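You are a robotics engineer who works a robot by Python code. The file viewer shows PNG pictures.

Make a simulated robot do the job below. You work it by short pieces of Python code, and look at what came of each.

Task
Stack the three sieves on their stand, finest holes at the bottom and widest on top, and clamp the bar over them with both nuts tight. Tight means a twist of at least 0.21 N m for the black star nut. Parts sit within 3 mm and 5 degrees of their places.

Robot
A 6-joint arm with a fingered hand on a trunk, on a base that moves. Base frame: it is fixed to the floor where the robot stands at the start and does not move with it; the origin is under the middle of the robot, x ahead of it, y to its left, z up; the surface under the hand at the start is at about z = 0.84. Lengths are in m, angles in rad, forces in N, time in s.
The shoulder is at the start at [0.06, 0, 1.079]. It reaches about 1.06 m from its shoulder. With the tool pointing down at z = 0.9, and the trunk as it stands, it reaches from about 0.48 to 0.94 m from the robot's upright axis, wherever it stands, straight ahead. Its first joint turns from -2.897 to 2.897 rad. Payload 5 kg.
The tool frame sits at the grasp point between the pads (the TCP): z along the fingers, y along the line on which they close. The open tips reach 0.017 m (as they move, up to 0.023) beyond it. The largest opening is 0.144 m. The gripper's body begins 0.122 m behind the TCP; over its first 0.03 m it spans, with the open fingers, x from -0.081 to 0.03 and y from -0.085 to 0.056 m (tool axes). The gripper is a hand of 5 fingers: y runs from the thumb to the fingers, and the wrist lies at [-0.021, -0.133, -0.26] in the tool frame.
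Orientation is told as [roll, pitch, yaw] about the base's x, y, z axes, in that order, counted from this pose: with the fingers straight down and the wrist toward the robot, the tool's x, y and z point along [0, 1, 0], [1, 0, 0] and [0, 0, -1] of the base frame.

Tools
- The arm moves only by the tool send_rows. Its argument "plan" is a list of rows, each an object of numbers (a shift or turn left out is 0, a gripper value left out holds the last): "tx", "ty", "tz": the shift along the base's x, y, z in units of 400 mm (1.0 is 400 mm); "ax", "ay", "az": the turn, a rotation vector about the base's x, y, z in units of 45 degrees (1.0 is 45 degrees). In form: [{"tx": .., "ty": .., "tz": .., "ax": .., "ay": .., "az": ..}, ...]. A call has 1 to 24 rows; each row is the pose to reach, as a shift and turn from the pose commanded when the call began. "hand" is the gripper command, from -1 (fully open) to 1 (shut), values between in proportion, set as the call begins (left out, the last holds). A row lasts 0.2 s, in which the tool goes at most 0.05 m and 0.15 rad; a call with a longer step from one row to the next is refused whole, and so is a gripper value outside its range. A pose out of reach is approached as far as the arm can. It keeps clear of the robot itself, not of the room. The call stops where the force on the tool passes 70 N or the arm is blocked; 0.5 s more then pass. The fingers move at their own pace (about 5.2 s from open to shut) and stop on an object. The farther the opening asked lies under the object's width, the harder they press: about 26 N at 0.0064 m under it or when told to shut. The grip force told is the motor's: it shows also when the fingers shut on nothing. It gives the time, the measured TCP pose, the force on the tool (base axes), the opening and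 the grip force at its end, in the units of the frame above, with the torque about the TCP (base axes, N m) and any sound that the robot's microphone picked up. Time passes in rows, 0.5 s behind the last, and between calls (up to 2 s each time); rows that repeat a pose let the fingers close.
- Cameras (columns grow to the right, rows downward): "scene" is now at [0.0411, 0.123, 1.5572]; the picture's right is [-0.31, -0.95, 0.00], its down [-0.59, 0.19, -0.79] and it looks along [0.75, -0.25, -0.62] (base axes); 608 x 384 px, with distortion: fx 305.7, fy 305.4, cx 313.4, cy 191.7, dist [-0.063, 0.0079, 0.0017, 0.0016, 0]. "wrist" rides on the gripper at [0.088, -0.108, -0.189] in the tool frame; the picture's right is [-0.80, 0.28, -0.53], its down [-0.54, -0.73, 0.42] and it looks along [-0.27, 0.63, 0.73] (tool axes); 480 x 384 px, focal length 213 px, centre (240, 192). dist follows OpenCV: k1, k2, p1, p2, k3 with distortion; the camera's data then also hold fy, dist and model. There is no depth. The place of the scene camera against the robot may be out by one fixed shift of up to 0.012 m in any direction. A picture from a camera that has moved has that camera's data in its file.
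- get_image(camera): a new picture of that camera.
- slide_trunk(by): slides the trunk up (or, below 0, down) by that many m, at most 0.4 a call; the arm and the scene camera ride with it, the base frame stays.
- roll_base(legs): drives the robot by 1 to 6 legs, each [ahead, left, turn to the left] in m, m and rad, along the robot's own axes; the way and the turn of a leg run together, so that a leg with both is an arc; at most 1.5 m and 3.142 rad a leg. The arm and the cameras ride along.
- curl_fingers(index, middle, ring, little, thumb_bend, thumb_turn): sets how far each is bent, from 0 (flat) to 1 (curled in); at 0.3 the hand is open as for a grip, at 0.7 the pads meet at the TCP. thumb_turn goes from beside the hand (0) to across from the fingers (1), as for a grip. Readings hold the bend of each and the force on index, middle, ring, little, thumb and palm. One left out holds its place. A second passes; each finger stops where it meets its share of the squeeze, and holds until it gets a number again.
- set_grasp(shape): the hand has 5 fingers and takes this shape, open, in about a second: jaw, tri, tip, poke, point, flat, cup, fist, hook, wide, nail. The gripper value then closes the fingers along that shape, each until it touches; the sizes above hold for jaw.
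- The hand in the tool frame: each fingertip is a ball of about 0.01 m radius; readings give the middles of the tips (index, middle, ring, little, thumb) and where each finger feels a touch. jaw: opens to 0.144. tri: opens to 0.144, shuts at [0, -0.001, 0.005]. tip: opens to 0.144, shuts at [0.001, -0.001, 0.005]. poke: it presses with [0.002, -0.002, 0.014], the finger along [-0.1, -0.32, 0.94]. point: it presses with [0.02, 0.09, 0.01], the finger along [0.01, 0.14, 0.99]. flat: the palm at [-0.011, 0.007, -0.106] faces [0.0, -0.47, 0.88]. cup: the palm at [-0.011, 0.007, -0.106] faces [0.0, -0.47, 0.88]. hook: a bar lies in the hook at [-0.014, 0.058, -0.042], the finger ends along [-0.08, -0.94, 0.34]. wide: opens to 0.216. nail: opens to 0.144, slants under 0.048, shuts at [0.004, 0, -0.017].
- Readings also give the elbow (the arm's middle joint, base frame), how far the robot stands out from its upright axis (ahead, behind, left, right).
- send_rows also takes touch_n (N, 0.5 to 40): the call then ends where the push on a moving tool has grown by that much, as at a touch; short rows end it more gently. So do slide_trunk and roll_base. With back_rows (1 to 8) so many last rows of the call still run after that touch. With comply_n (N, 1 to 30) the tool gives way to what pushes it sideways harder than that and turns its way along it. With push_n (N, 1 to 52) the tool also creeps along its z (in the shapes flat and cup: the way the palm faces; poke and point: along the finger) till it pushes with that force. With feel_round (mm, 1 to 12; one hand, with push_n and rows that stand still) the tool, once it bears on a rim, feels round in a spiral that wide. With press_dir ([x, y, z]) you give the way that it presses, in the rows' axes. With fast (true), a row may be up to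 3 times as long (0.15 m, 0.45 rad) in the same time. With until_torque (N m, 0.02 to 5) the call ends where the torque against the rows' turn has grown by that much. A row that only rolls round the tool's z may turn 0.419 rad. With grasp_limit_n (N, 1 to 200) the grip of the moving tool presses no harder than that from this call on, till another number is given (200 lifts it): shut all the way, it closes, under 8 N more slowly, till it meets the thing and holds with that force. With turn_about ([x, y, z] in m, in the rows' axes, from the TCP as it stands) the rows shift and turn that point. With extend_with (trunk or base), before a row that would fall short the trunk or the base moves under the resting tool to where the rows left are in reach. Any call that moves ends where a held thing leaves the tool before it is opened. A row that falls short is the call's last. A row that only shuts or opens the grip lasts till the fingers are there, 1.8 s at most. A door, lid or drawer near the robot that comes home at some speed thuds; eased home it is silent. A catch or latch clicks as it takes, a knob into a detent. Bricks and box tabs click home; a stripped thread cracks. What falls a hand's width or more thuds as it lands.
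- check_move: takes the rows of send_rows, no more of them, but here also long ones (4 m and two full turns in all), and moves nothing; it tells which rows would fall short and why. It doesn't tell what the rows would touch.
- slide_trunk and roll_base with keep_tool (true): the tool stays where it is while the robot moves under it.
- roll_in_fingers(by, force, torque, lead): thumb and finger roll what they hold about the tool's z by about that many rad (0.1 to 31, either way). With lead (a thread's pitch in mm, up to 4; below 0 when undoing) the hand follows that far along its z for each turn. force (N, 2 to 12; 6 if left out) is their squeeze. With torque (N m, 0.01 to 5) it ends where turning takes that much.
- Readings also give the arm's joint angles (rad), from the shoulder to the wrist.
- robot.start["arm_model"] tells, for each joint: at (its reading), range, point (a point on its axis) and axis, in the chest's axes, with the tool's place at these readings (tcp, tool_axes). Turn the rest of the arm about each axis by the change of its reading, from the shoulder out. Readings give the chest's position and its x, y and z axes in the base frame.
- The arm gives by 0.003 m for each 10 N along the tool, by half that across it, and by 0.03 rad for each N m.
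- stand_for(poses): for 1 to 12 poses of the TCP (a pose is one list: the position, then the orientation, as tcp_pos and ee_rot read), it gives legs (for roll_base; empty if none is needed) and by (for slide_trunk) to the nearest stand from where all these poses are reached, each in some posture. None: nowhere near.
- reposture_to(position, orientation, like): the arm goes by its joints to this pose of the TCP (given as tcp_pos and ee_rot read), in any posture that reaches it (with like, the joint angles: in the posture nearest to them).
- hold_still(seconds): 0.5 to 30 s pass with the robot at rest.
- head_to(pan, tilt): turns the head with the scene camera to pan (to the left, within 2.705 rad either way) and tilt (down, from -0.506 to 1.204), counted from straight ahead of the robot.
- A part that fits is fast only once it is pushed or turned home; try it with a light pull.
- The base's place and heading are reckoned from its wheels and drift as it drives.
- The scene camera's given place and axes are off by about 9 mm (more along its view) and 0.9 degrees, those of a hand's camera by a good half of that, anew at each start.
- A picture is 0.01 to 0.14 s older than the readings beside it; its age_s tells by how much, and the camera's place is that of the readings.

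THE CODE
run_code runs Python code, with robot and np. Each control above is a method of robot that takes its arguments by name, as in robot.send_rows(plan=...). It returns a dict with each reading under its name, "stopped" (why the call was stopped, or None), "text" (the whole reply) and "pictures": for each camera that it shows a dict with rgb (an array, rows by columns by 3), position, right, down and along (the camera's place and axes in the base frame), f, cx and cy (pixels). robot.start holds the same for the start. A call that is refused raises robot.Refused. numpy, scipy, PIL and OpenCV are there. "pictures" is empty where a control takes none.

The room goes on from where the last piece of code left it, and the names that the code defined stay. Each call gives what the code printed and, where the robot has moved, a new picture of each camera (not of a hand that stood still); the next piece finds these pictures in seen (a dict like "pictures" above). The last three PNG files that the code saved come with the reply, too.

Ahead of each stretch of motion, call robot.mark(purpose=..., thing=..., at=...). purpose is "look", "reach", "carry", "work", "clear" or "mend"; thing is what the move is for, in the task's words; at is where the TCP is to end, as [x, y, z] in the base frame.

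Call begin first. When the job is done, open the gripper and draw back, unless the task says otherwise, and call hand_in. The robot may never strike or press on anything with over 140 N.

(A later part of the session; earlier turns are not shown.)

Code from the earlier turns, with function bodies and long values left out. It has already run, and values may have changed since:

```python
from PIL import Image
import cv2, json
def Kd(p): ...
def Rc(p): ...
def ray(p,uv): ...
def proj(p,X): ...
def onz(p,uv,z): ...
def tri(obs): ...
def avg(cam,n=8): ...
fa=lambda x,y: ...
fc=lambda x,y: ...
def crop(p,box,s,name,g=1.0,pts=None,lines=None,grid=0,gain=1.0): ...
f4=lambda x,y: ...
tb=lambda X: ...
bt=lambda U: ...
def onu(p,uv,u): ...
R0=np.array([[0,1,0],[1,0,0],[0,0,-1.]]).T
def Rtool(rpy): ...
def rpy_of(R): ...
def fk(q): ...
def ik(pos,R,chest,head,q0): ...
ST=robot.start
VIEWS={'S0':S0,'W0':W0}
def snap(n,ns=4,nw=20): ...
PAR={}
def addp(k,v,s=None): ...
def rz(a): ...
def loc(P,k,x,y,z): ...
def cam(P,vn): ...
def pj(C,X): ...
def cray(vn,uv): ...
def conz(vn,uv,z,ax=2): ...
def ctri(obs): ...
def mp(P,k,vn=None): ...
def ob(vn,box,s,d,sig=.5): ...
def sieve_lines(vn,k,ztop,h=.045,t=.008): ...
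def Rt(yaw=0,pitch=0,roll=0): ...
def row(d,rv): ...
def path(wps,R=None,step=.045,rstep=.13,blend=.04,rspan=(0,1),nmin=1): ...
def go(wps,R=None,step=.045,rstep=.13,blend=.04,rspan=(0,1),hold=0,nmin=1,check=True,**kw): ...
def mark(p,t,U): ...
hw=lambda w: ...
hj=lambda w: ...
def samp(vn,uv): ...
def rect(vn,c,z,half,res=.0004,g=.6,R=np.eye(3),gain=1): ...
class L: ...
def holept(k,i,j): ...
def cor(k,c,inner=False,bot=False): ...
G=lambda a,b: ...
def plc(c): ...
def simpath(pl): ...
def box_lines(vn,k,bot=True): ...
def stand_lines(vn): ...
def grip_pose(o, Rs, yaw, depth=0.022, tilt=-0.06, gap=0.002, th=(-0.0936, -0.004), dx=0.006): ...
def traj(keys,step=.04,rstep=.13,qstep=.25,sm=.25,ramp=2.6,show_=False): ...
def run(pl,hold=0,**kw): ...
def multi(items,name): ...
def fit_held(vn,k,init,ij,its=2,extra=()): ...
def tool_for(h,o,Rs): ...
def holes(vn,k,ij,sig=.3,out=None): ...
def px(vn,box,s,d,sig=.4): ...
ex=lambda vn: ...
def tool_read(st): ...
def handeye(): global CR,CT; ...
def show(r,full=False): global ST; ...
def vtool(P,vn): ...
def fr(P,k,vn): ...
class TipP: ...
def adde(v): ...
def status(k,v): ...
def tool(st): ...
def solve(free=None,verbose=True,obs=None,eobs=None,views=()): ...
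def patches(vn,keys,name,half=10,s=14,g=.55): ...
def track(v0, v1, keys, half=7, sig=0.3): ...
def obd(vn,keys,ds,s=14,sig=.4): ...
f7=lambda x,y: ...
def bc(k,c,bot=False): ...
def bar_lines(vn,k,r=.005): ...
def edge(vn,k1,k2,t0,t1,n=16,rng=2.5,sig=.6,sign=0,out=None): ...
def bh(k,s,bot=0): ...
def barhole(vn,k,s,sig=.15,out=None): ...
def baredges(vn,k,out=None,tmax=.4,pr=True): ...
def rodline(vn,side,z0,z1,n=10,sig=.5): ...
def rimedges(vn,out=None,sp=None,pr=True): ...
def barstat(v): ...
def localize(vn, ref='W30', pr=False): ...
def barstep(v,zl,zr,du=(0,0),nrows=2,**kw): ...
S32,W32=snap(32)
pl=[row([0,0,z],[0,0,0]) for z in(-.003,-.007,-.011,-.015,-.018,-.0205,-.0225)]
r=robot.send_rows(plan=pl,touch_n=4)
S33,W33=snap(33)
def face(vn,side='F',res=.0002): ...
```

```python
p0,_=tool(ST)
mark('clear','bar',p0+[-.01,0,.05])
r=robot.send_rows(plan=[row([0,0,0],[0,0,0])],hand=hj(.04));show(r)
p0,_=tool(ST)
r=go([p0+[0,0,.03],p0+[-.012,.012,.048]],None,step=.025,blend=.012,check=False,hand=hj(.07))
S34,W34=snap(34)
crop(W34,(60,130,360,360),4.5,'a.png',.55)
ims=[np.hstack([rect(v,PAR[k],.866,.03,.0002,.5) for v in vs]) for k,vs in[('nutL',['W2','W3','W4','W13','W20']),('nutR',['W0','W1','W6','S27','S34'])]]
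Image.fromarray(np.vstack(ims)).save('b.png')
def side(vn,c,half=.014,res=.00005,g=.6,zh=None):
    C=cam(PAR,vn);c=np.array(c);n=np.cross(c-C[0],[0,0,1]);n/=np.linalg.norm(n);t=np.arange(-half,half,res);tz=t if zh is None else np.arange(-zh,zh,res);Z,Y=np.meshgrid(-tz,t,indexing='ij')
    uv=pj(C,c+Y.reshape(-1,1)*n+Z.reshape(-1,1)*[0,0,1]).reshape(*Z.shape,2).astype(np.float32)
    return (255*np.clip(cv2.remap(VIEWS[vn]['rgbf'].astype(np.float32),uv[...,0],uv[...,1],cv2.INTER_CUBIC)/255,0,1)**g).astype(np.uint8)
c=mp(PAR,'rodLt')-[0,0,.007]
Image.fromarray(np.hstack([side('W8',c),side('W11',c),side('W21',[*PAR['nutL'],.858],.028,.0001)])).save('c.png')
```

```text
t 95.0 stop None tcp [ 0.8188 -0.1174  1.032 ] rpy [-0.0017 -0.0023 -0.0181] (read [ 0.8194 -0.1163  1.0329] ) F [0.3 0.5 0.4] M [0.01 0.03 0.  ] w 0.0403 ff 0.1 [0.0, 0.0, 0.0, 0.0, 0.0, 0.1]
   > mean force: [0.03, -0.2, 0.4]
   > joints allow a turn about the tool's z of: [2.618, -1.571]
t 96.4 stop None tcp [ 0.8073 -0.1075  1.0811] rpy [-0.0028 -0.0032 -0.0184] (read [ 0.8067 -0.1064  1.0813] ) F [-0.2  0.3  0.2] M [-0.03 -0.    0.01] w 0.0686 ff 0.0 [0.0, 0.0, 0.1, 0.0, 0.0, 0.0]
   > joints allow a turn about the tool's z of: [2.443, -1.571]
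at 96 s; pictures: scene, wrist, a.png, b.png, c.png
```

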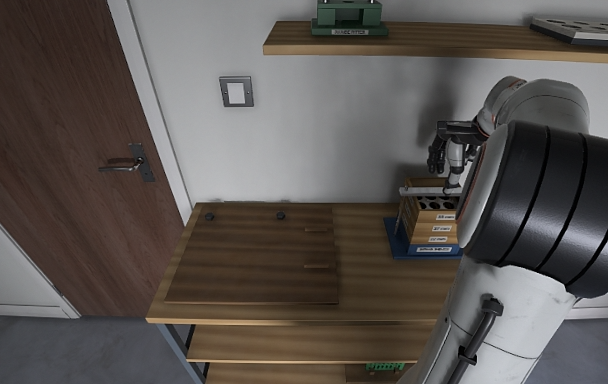

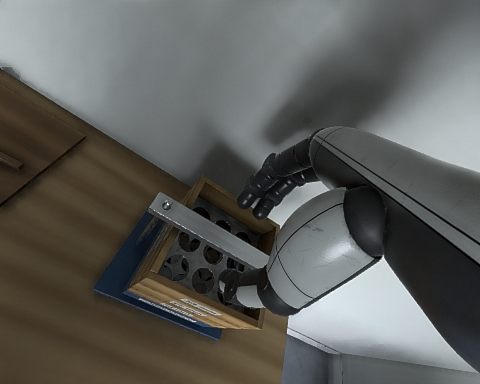

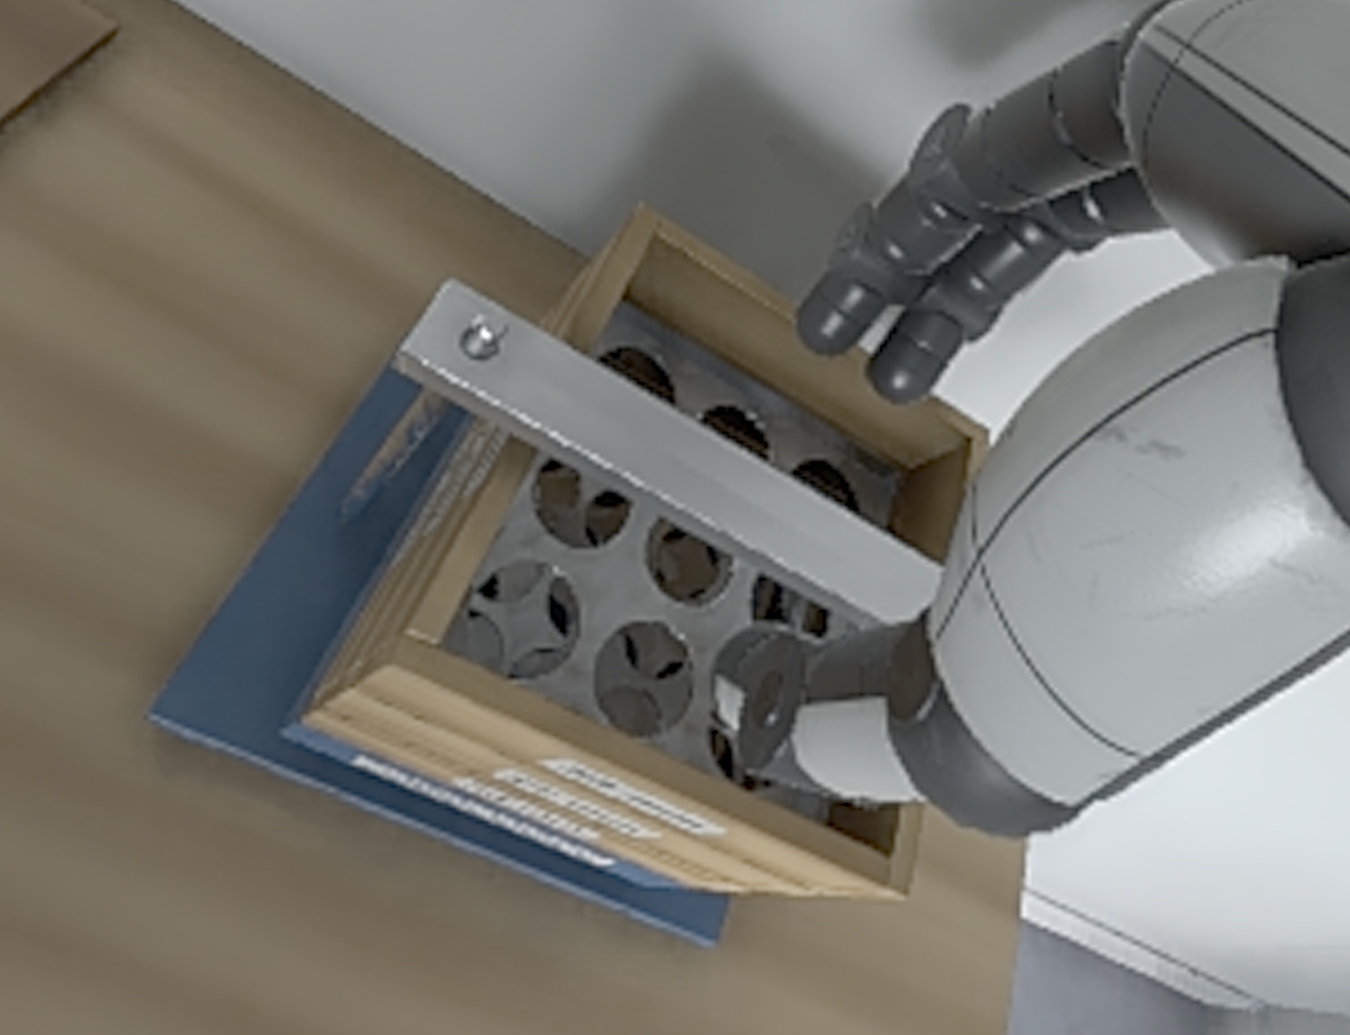

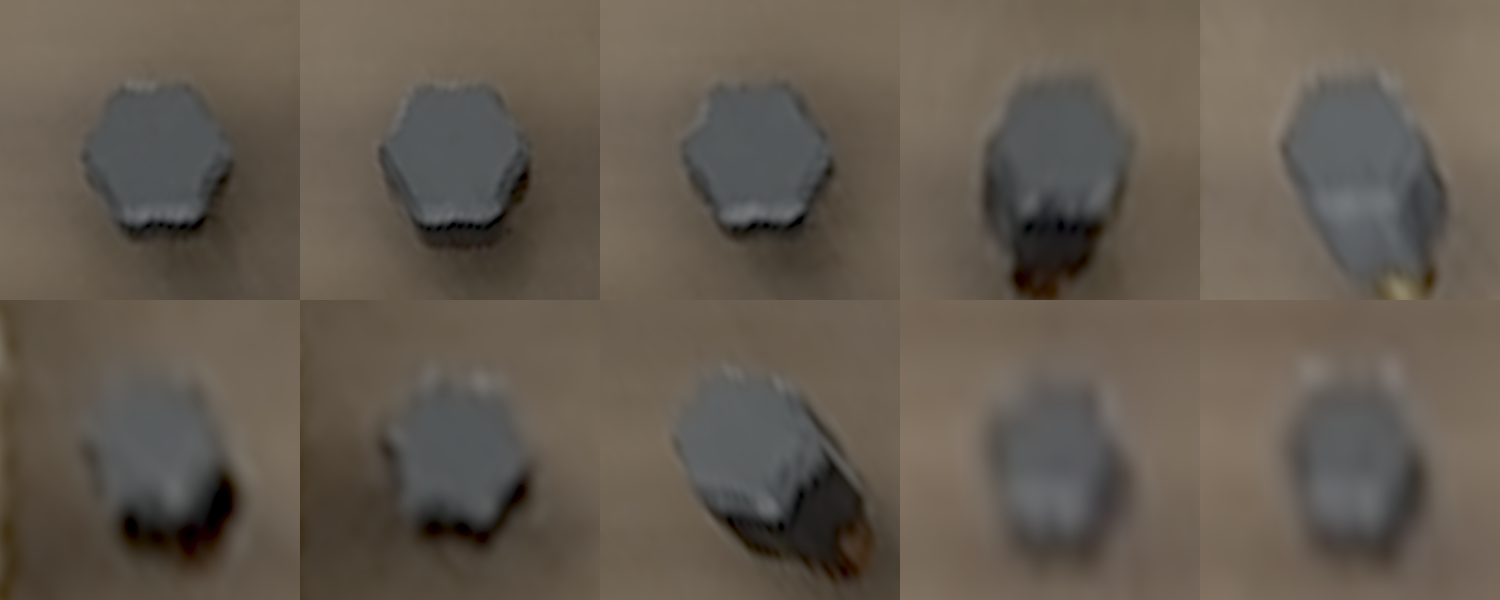

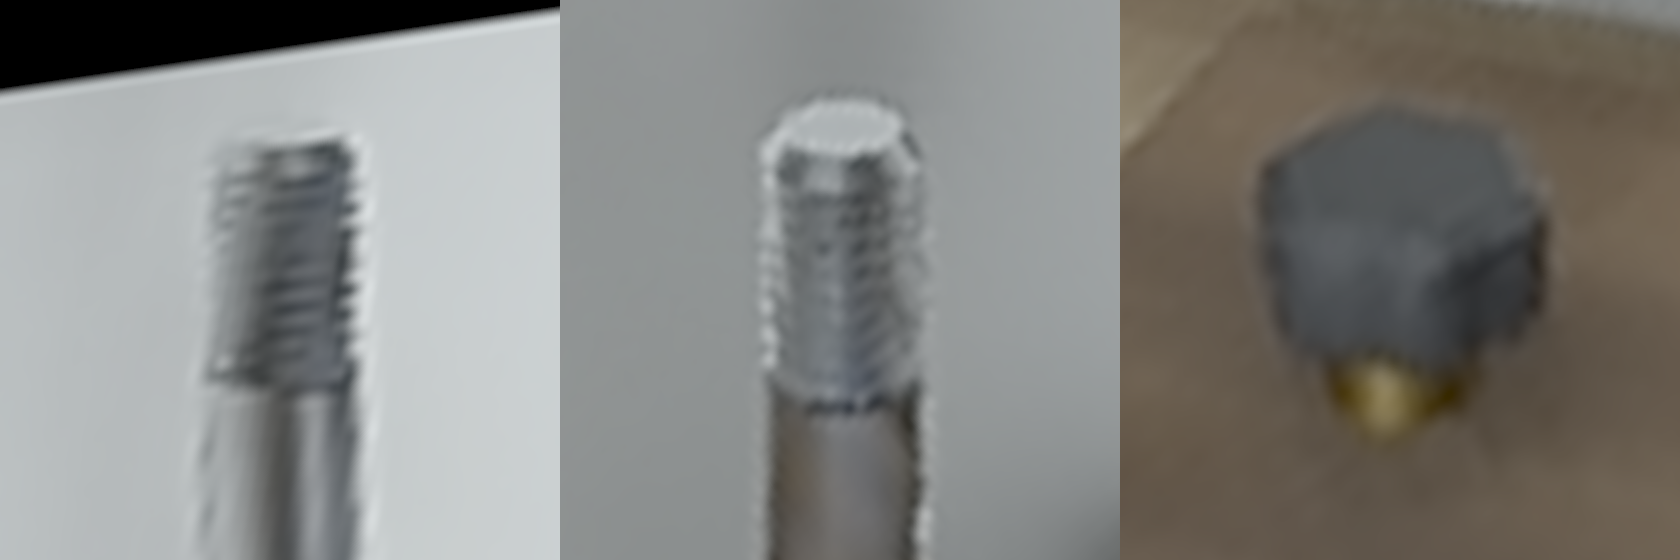

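```python
def rpx(vn,c,z,half,res,xy): return pj(cam(PAR,vn),[c[0]+half-xy[1]*res,c[1]+half-xy[0]*res,z])[0]
NL=ctri([(v,rpx(v,PAR['nutL'],.866,.03,.0002,q)) for v,q in[('W2',(156,148)),('W3',(155,148)),('W4',(156,147)),('W13',(168,133)),('W20',(146,130))]]);print(NL)
NR=np.mean([conz(v,rpx(v,PAR['nutR'],.866,.03,.0002,q),NL[0][2]) for v,q in[('W1',(157,143)),('W6',(144,135))]],0);print(NR);NL=NL[0]
mark('reach','first star nut',[NR[0],NR[1],.868])
r=robot.set_grasp(shape='tip');show(r);print(r['fingertips'])
Rn=Rt(-.17)
pl=traj([([.81,.06,1.085],Rt(-.05)),([.87,.29,1.0],Rt(-.15)),([NR[0],NR[1],.91],Rn)],step=.042,qstep=.3,show_=True)
r=run(pl,hand=hj(.048));print(r['fingertips'])
S35,W35=snap(35)
crop(W35,(120,130,340,330),6,'a.png',.55,pts=[pj(cam(PAR,'W35'),NR)[0]])
Image.fromarray(np.hstack([rect('W35',NR,NL[2],.03,.0001,.5),rect('W35',NL,NL[2],.03,.0001,.5)])).save('b.png')
crop(S35,(370,140,510,270),8,'c.png',.6)
```

```text
(array([0.8885, 0.5695, 0.8706]), [0.0003, 0.0006, 0.0005, 0.0009, 0.0002])
[0.8943 0.3342 0.8706]
t 97.3 stop None tcp [ 0.8073 -0.1075  1.0812] rpy [-0.0022 -0.003  -0.0187] (read [ 0.8067 -0.1064  1.0814] ) F [ 0.4 -0.2 -0.3] M [0.01 0.03 0.01] w 0.1371 ff 0.1 [0.0, 0.1, 0.1, 0.0, 0.1, 0.0]
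[[0.0015, 0.0797, 0.0045], [-0.0132, -0.0054, -0.0613], [-0.0353, -0.0096, -0.0784], [-0.0511, -0.0117, -0.088], [0.0003, -0.0833, 0.0029]]
rows 14 ikerr 0.0 shelf 0.09 qmin [-0.04  0.08  0.    1.61 -0.83  0.59 -0.96] qmax [0.84 0.54 0.   1.82 0.2  0.87 0.9 ]
[ 0.808 -0.091  1.082] [-0.   -0.   -0.02]
[ 0.808 -0.059  1.082] [-0.   -0.   -0.03]
[ 0.809 -0.017  1.083] [-0.   -0.   -0.04]
[0.811 0.024 1.082] [-0.   -0.   -0.04]
[0.816 0.065 1.076] [-0.   -0.   -0.06]
[0.823 0.105 1.066] [-0.   -0.   -0.07]
[0.832 0.144 1.053] [-0.   -0.   -0.09]
[0.842 0.182 1.04 ] [-0.  -0.  -0.1]
[0.852 0.22  1.025] [-0.   -0.   -0.12]
[0.862 0.257 1.008] [-0.   -0.   -0.14]
[0.873 0.29  0.985] [-0.   -0.   -0.15]
[0.883 0.313 0.952] [-0.   -0.   -0.16]
[0.891 0.327 0.924] [-0.   -0.   -0.17]
[0.894 0.334 0.91 ] [ 0.    0.   -0.17]
t 101.3 stop None tcp [0.8938 0.3379 0.9117] rpy [-0.0044  0.0026 -0.1703] (read [0.8926 0.3381 0.9109] ) F [ 0.2 -1.6  0.5] M [-0.01 -0.04  0.  ] w 0.0482 ff 0.1 [0.0, 0.0, 0.0, 0.0, 0.0, 0.1]
   > joints allow a turn about the tool's z of: [1.571, -0.175]
[[0.0007, 0.0346, 0.0067], [-0.0131, -0.0046, -0.0673], [-0.0361, -0.0098, -0.0771], [-0.0521, -0.0119, -0.0873], [-0.0003, -0.0346, 0.0042]]
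at 101 s; pictures: scene, wrist, a.png, b.png, c.png
```

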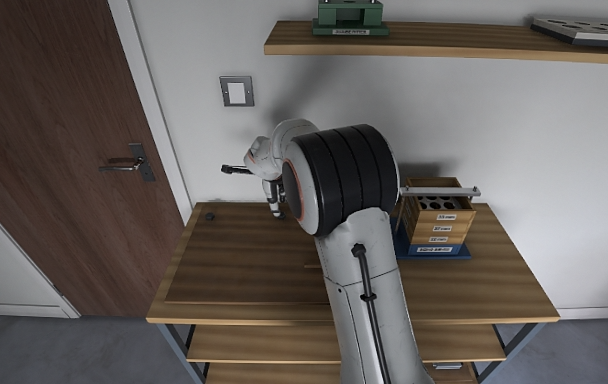

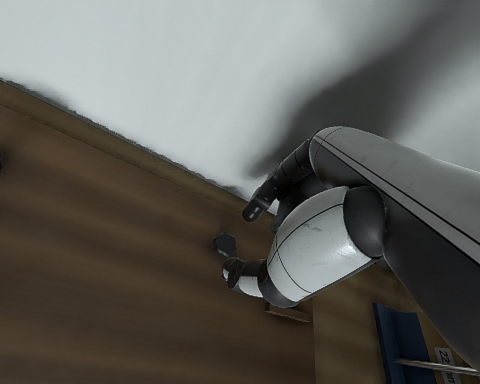

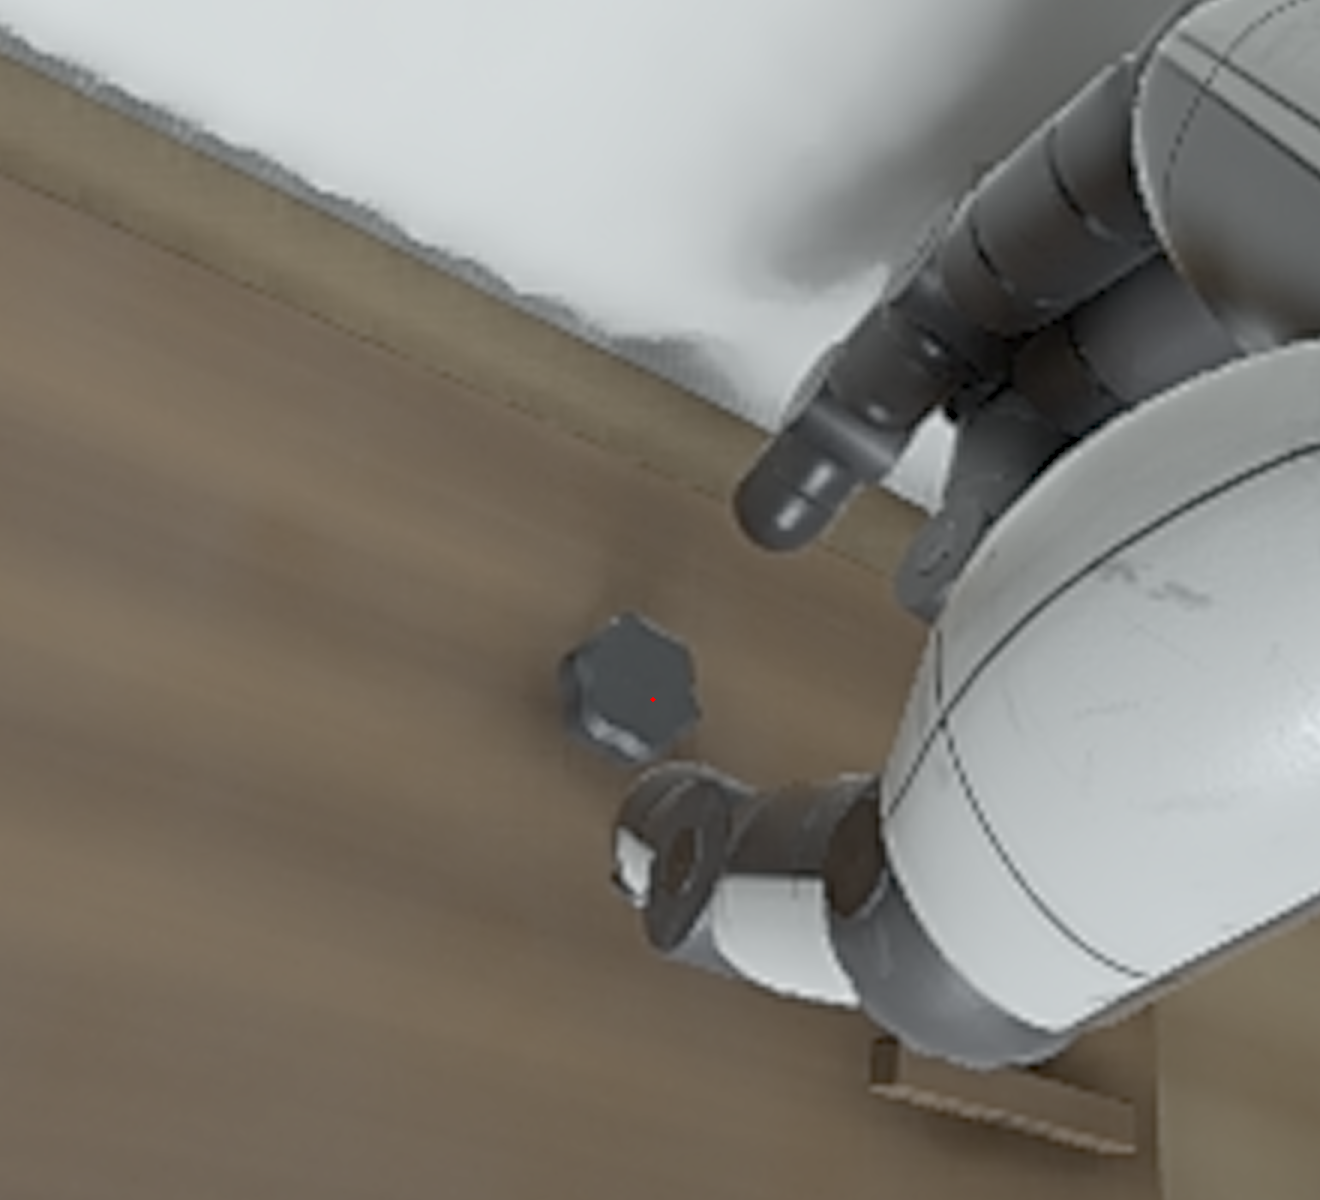

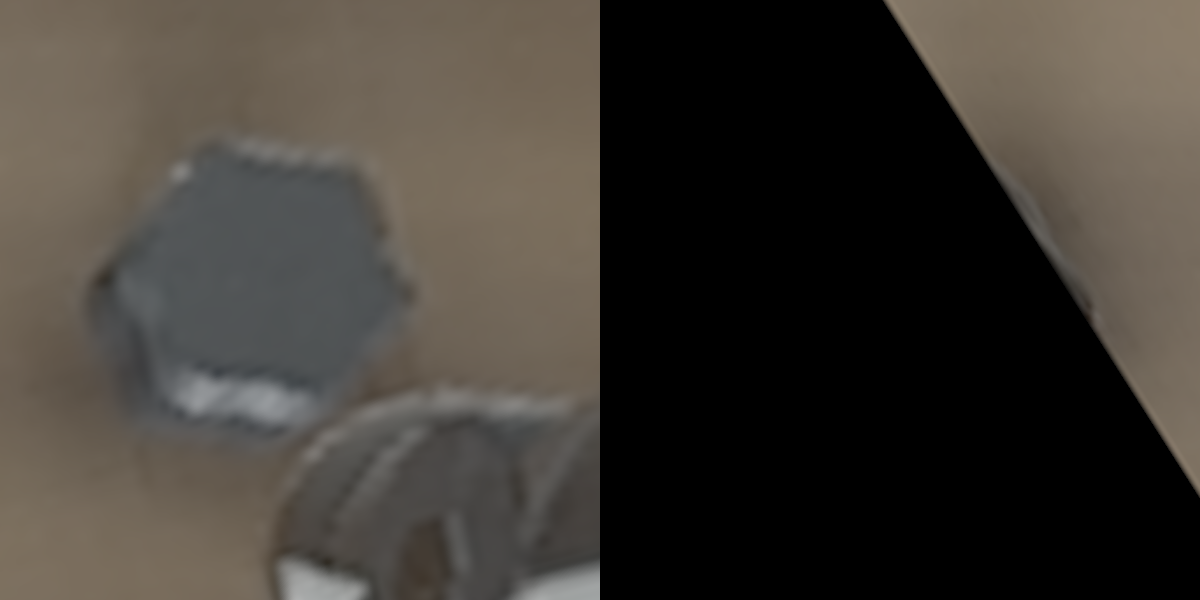

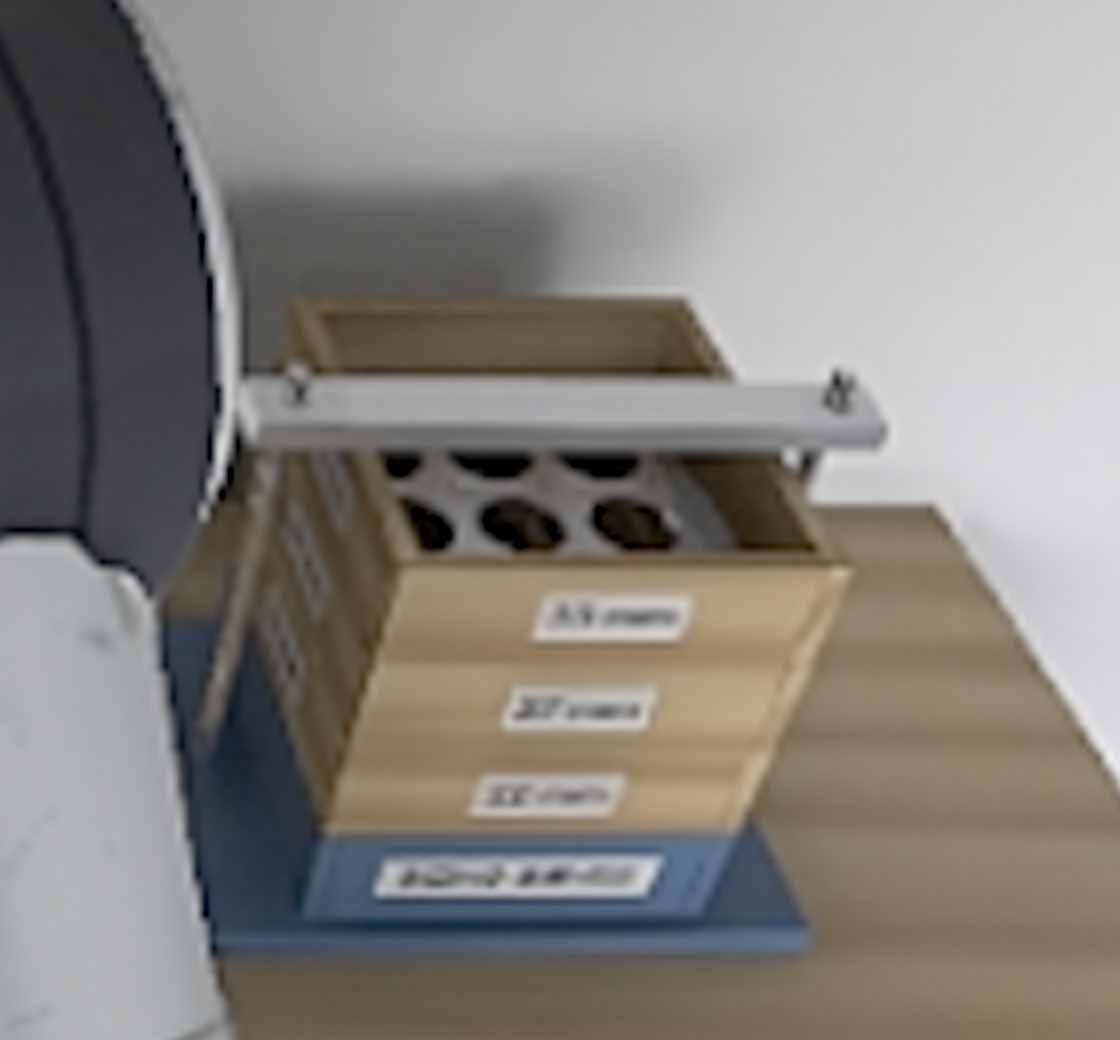

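```python
q35=rpx('W35',NR,NL[2],.03,.0001,(262,265))
print(ctri([('W35',q35)]+[(v,rpx(v,PAR['nutR'],.866,.03,.0002,q)) for v,q in[('W1',(157,143)),('W6',(144,135))]]))
def nut_lines(vn,c,R,rad=.015,hk=.012,H=.02,rc=.007):
    C=cam(PAR,vn);a=np.linspace(0,2*np.pi,73);rr=rad-.0011-.0011*np.cos(6*a);ring=lambda r,z:pj(C,np.c_[r*np.cos(a),r*np.sin(a),z+0*a]@R.T+c)
    return [ring(rr-.0015,0),ring(rr,-.002),ring(rr,-hk),ring(rc,-H)]
def nutviews(items,name,half=16,s=12,**kw):
    ims=[]
    for vn,c,R in items:
        q=pj(cam(PAR,vn),c-R[:,2]*.008)[0];x,y=int(q[0])-half,int(q[1])-half;col=[]
        for ln in(None,nut_lines(vn,c,R,**kw)):
            crop(VIEWS[vn],(x,y,x+2*half,y+2*half),s,'/tmp/t.bmp',.45,lines=ln);col.append(np.array(Image.open('/tmp/t.bmp')))
        ims.append(np.vstack(col))
    Image.fromarray(np.hstack(ims)).save(name)
NR=conz('W35',q35,.869);print(NR)
nutviews([(v,NR,rz(-.15)) for v in['W35','W6','W1','W0']],'a.png')
NL2=np.mean([conz(v,rpx(v,PAR['nutL'],.866,.03,.0002,q),.869) for v,q in[('W2',(156,148)),('W3',(155,148)),('W4',(156,147))]],0);print(NL2)
nutviews([(v,NL2,rz(0.02)) for v in['W3','W14','W20','W21']],'b.png')
```

```text
(array([0.8983, 0.3362, 0.867 ]), [0.001, 0.0012, 0.0007])
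[0.8985 0.3372 0.869 ]
[0.8895 0.5699 0.869 ]
at 101 s; pictures: a.png, b.png
```

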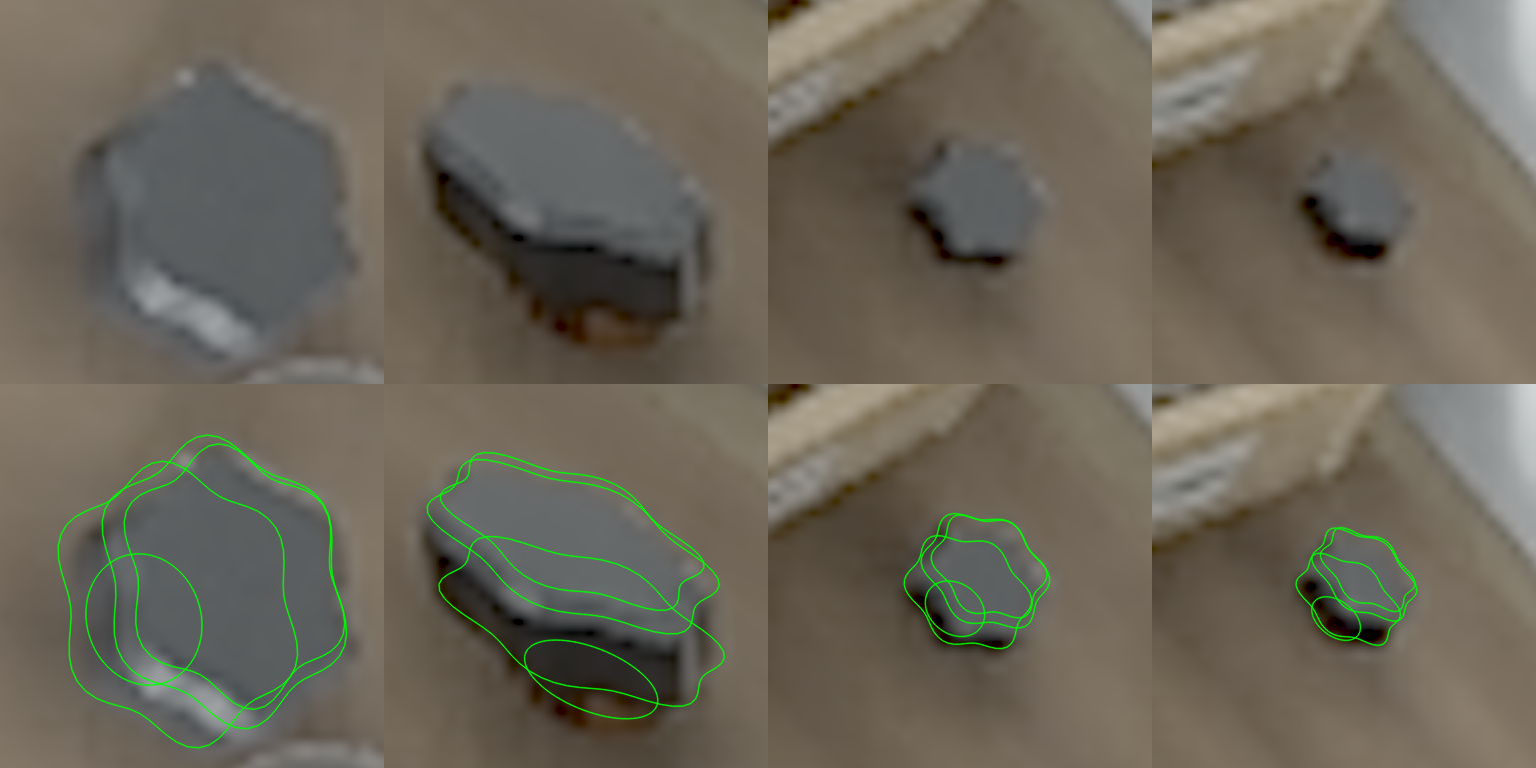

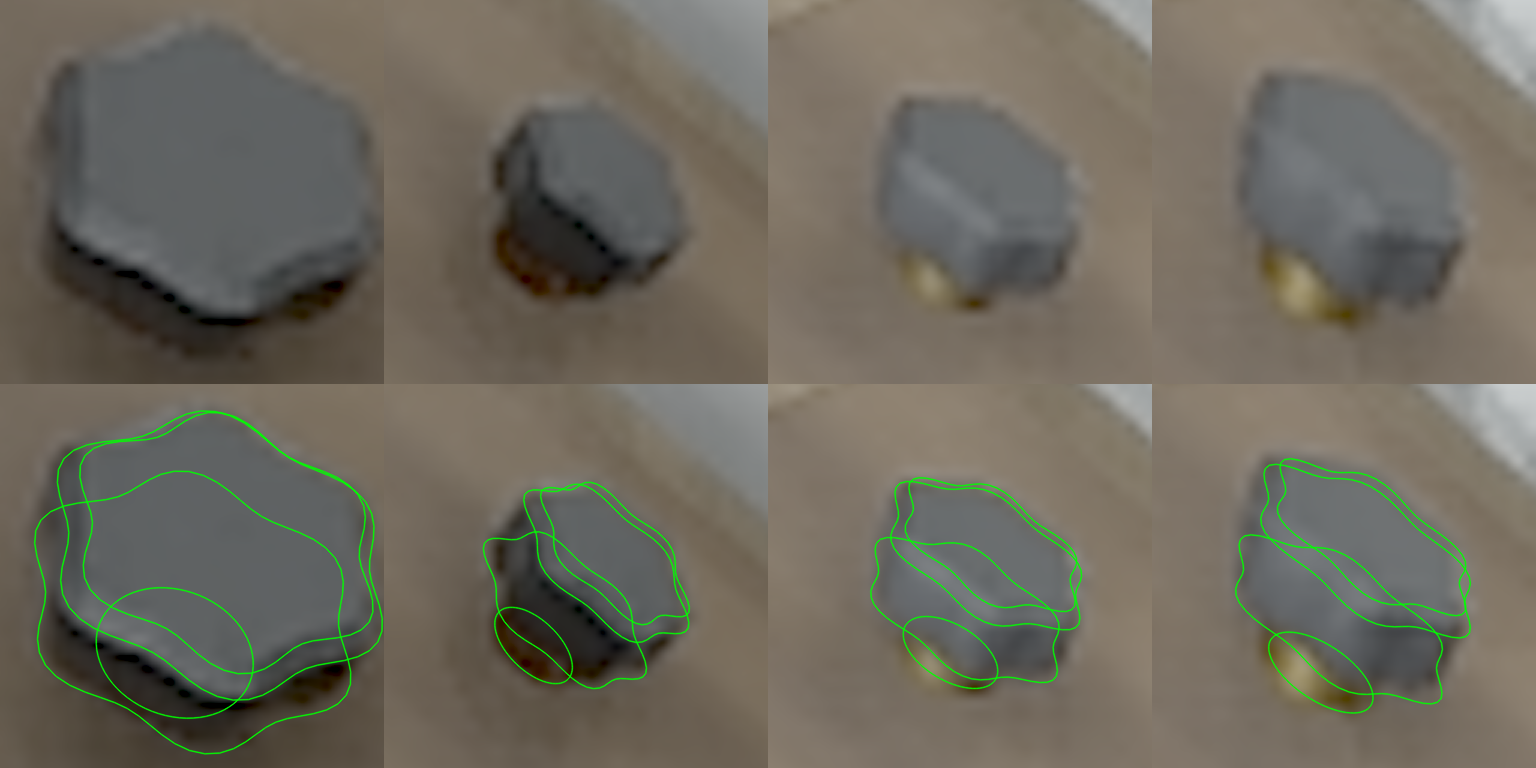

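```python
r=go([[.8987,.336,.89],[.8987,.336,.868]],Rt(-.16),step=.02,blend=.01,rspan=(0,.5),check=False,hand=hj(.038));print(r['fingertips'])
S36,W36=snap(36)
t,R=tool(ST)
Image.fromarray(rect('W36',t,.869,.03,.0001,.5,R=rz(-.16))).save('b.png')
crop(W36,(200,190,290,290),10,'a.png',.5,pts=[pj(cam(PAR,'W36'),TipP(i)(PAR,'W36'))[0] for i in(0,4)])
```

```text
t 103.4 stop None tcp [0.8975 0.3344 0.8656] rpy [ 0.006  -0.0013 -0.1537] (read [0.8973 0.3347 0.8666] ) F [ 1.1 -0.2  1.4] M [ 0.03  0.01 -0.02] w 0.0402 ff 0.1 [0.0, 0.1, 0.1, 0.0, 1.1, 0.0]
   > touch: [-, -, -, -, [0.0056, -0.0331, 0.017]]
   > joints allow a turn about the tool's z of: [1.571, -0.175]
[[-0.0002, 0.0297, 0.0046], [-0.0128, -0.005, -0.0668], [-0.0354, -0.0102, -0.0785], [-0.0516, -0.0121, -0.0884], [-0.0002, -0.03, 0.0041]]
at 103 s; pictures: scene, wrist, b.png, a.png
```

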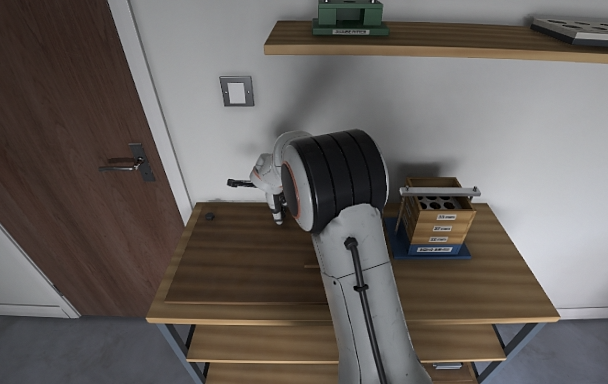

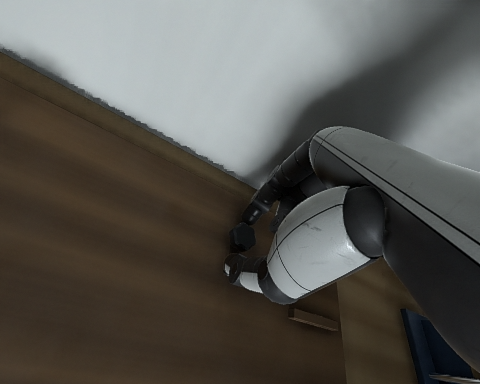

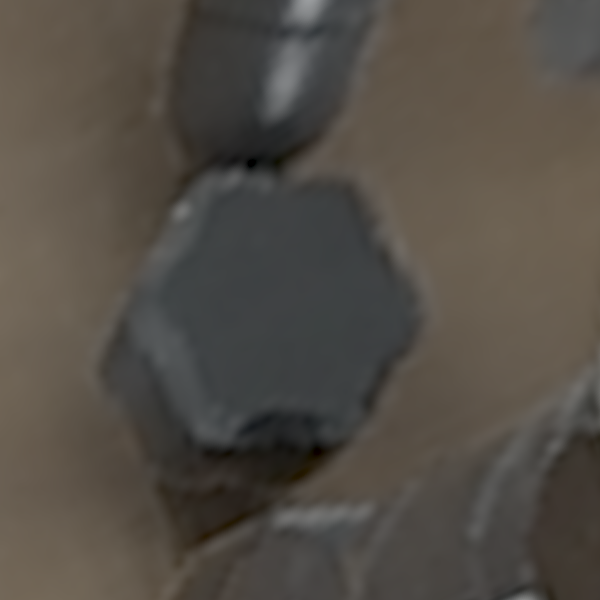

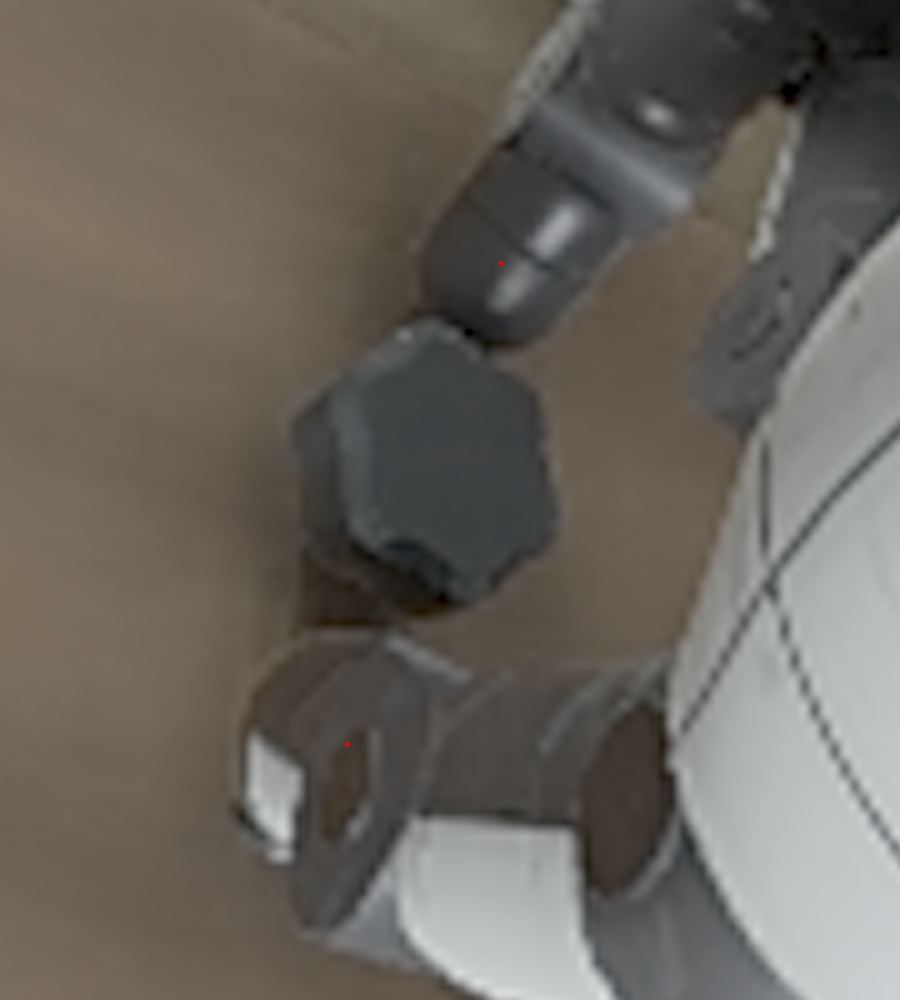

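```python
d=rz(-.16)@[.0003,.0015,.002]
r=robot.send_rows(plan=[row(d,[0,0,0])]*6,hand=1,grasp_limit_n=9);show(r);print(r['fingertips'])
S37,W37=snap(37)
t,R=tool(ST)
Image.fromarray(rect('W37',t,.869,.03,.0001,.5,R=rz(-.16))).save('b.png')
crop(W37,(200,190,290,290),10,'a.png',.5,pts=[pj(cam(PAR,'W37'),TipP(i)(PAR,'W37'))[0] for i in(0,4)])
```

```text
t 105.0 stop None tcp [0.899  0.336  0.8677] rpy [ 0.0053 -0.003  -0.1526] (read [0.8979 0.3368 0.8672] ) F [0.2 0.2 0.4] M [ 0.02  0.02 -0.02] w 0.0328 ff 9.0 [5.7, 0.0, 0.0, 0.0, 5.5, 0.0]
   > mean force: [-0.27, -0.01, 0.25]
   > touch: [[0.0, 0.0166, 0.004], -, -, -, [0.0021, -0.0142, 0.0034]]
   > joints allow a turn about the tool's z of: [1.571, -0.175]
[[0.0008, 0.0246, 0.0047], [-0.0123, -0.0043, -0.08], [-0.0356, -0.0091, -0.0903], [-0.0517, -0.0093, -0.0986], [0.0013, -0.0229, 0.0026]]
at 105 s; pictures: scene, wrist, b.png, a.png
```

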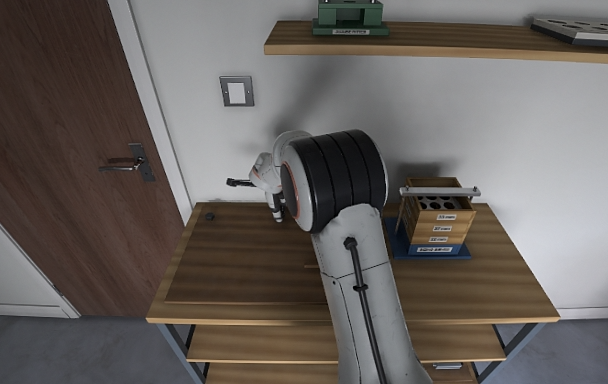

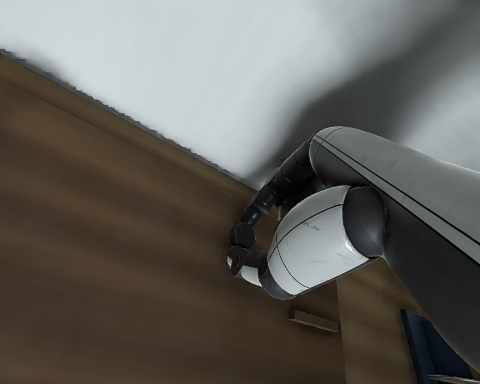

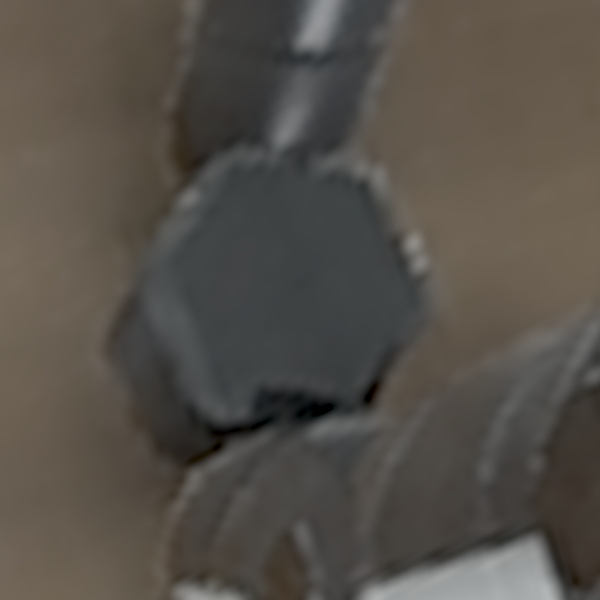

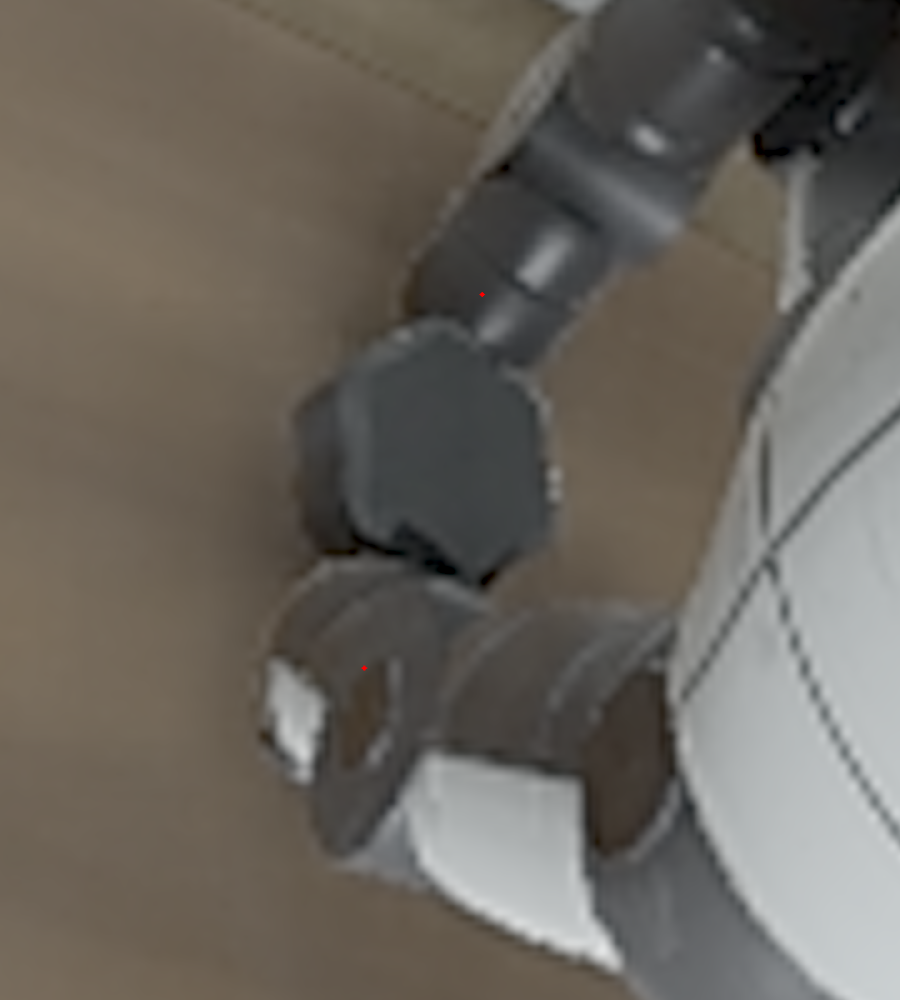

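```python
RR=mp(PAR,'rodRt');RL=mp(PAR,'rodLt');print(RR,RL)
mark('carry','first star nut',RR+[0,0,.019])
p0,_=tool(ST)
r=go([p0+[0,0,.02],p0+[-.005,-.003,.04]],None,step=.016,blend=.01,check=False);print(r['fingertips'])
S38,W38=snap(38)
def hrect(vn,zt=.0013,half=.025,res=.0001,g=.45,gain=1.5):
    t,R=vtool(PAR,vn);R=R@R0.T;c=t+R[:,2]*zt;b=rect(vn,c,c[2],half,res,g,R=R,gain=gain).copy();n=len(b)//2;b[n,::8]=[255,0,0];b[::8,n]=[255,0,0];return b
Image.fromarray(np.hstack([hrect('W36',.0034),hrect('W37'),hrect('W38')])).save('b.png')
```

```text
[ 0.818  -0.2134  1.0452] [ 0.8172 -0.0229  1.0452]
t 106.2 stop None tcp [0.8944 0.3323 0.9063] rpy [ 0.0047 -0.0041 -0.1539] (read [0.8935 0.3336 0.9076] ) F [-0.6 -1.  -0.1] M [-0.    0.03  0.01] w 0.0332 ff 8.8 [5.6, 0.0, 0.1, 0.1, 5.4, 0.0]
   > touch: [[0.0003, 0.0157, 0.0032], -, -, -, [0.0022, -0.014, 0.0024]]
   > joints allow a turn about the tool's z of: [1.571, -0.175]
[[0.0008, 0.0246, 0.0047], [-0.0134, -0.003, -0.0836], [-0.0346, -0.0072, -0.0931], [-0.0517, -0.0074, -0.1004], [0.0013, -0.0229, 0.0026]]
at 106 s; pictures: scene, wrist, b.png
```

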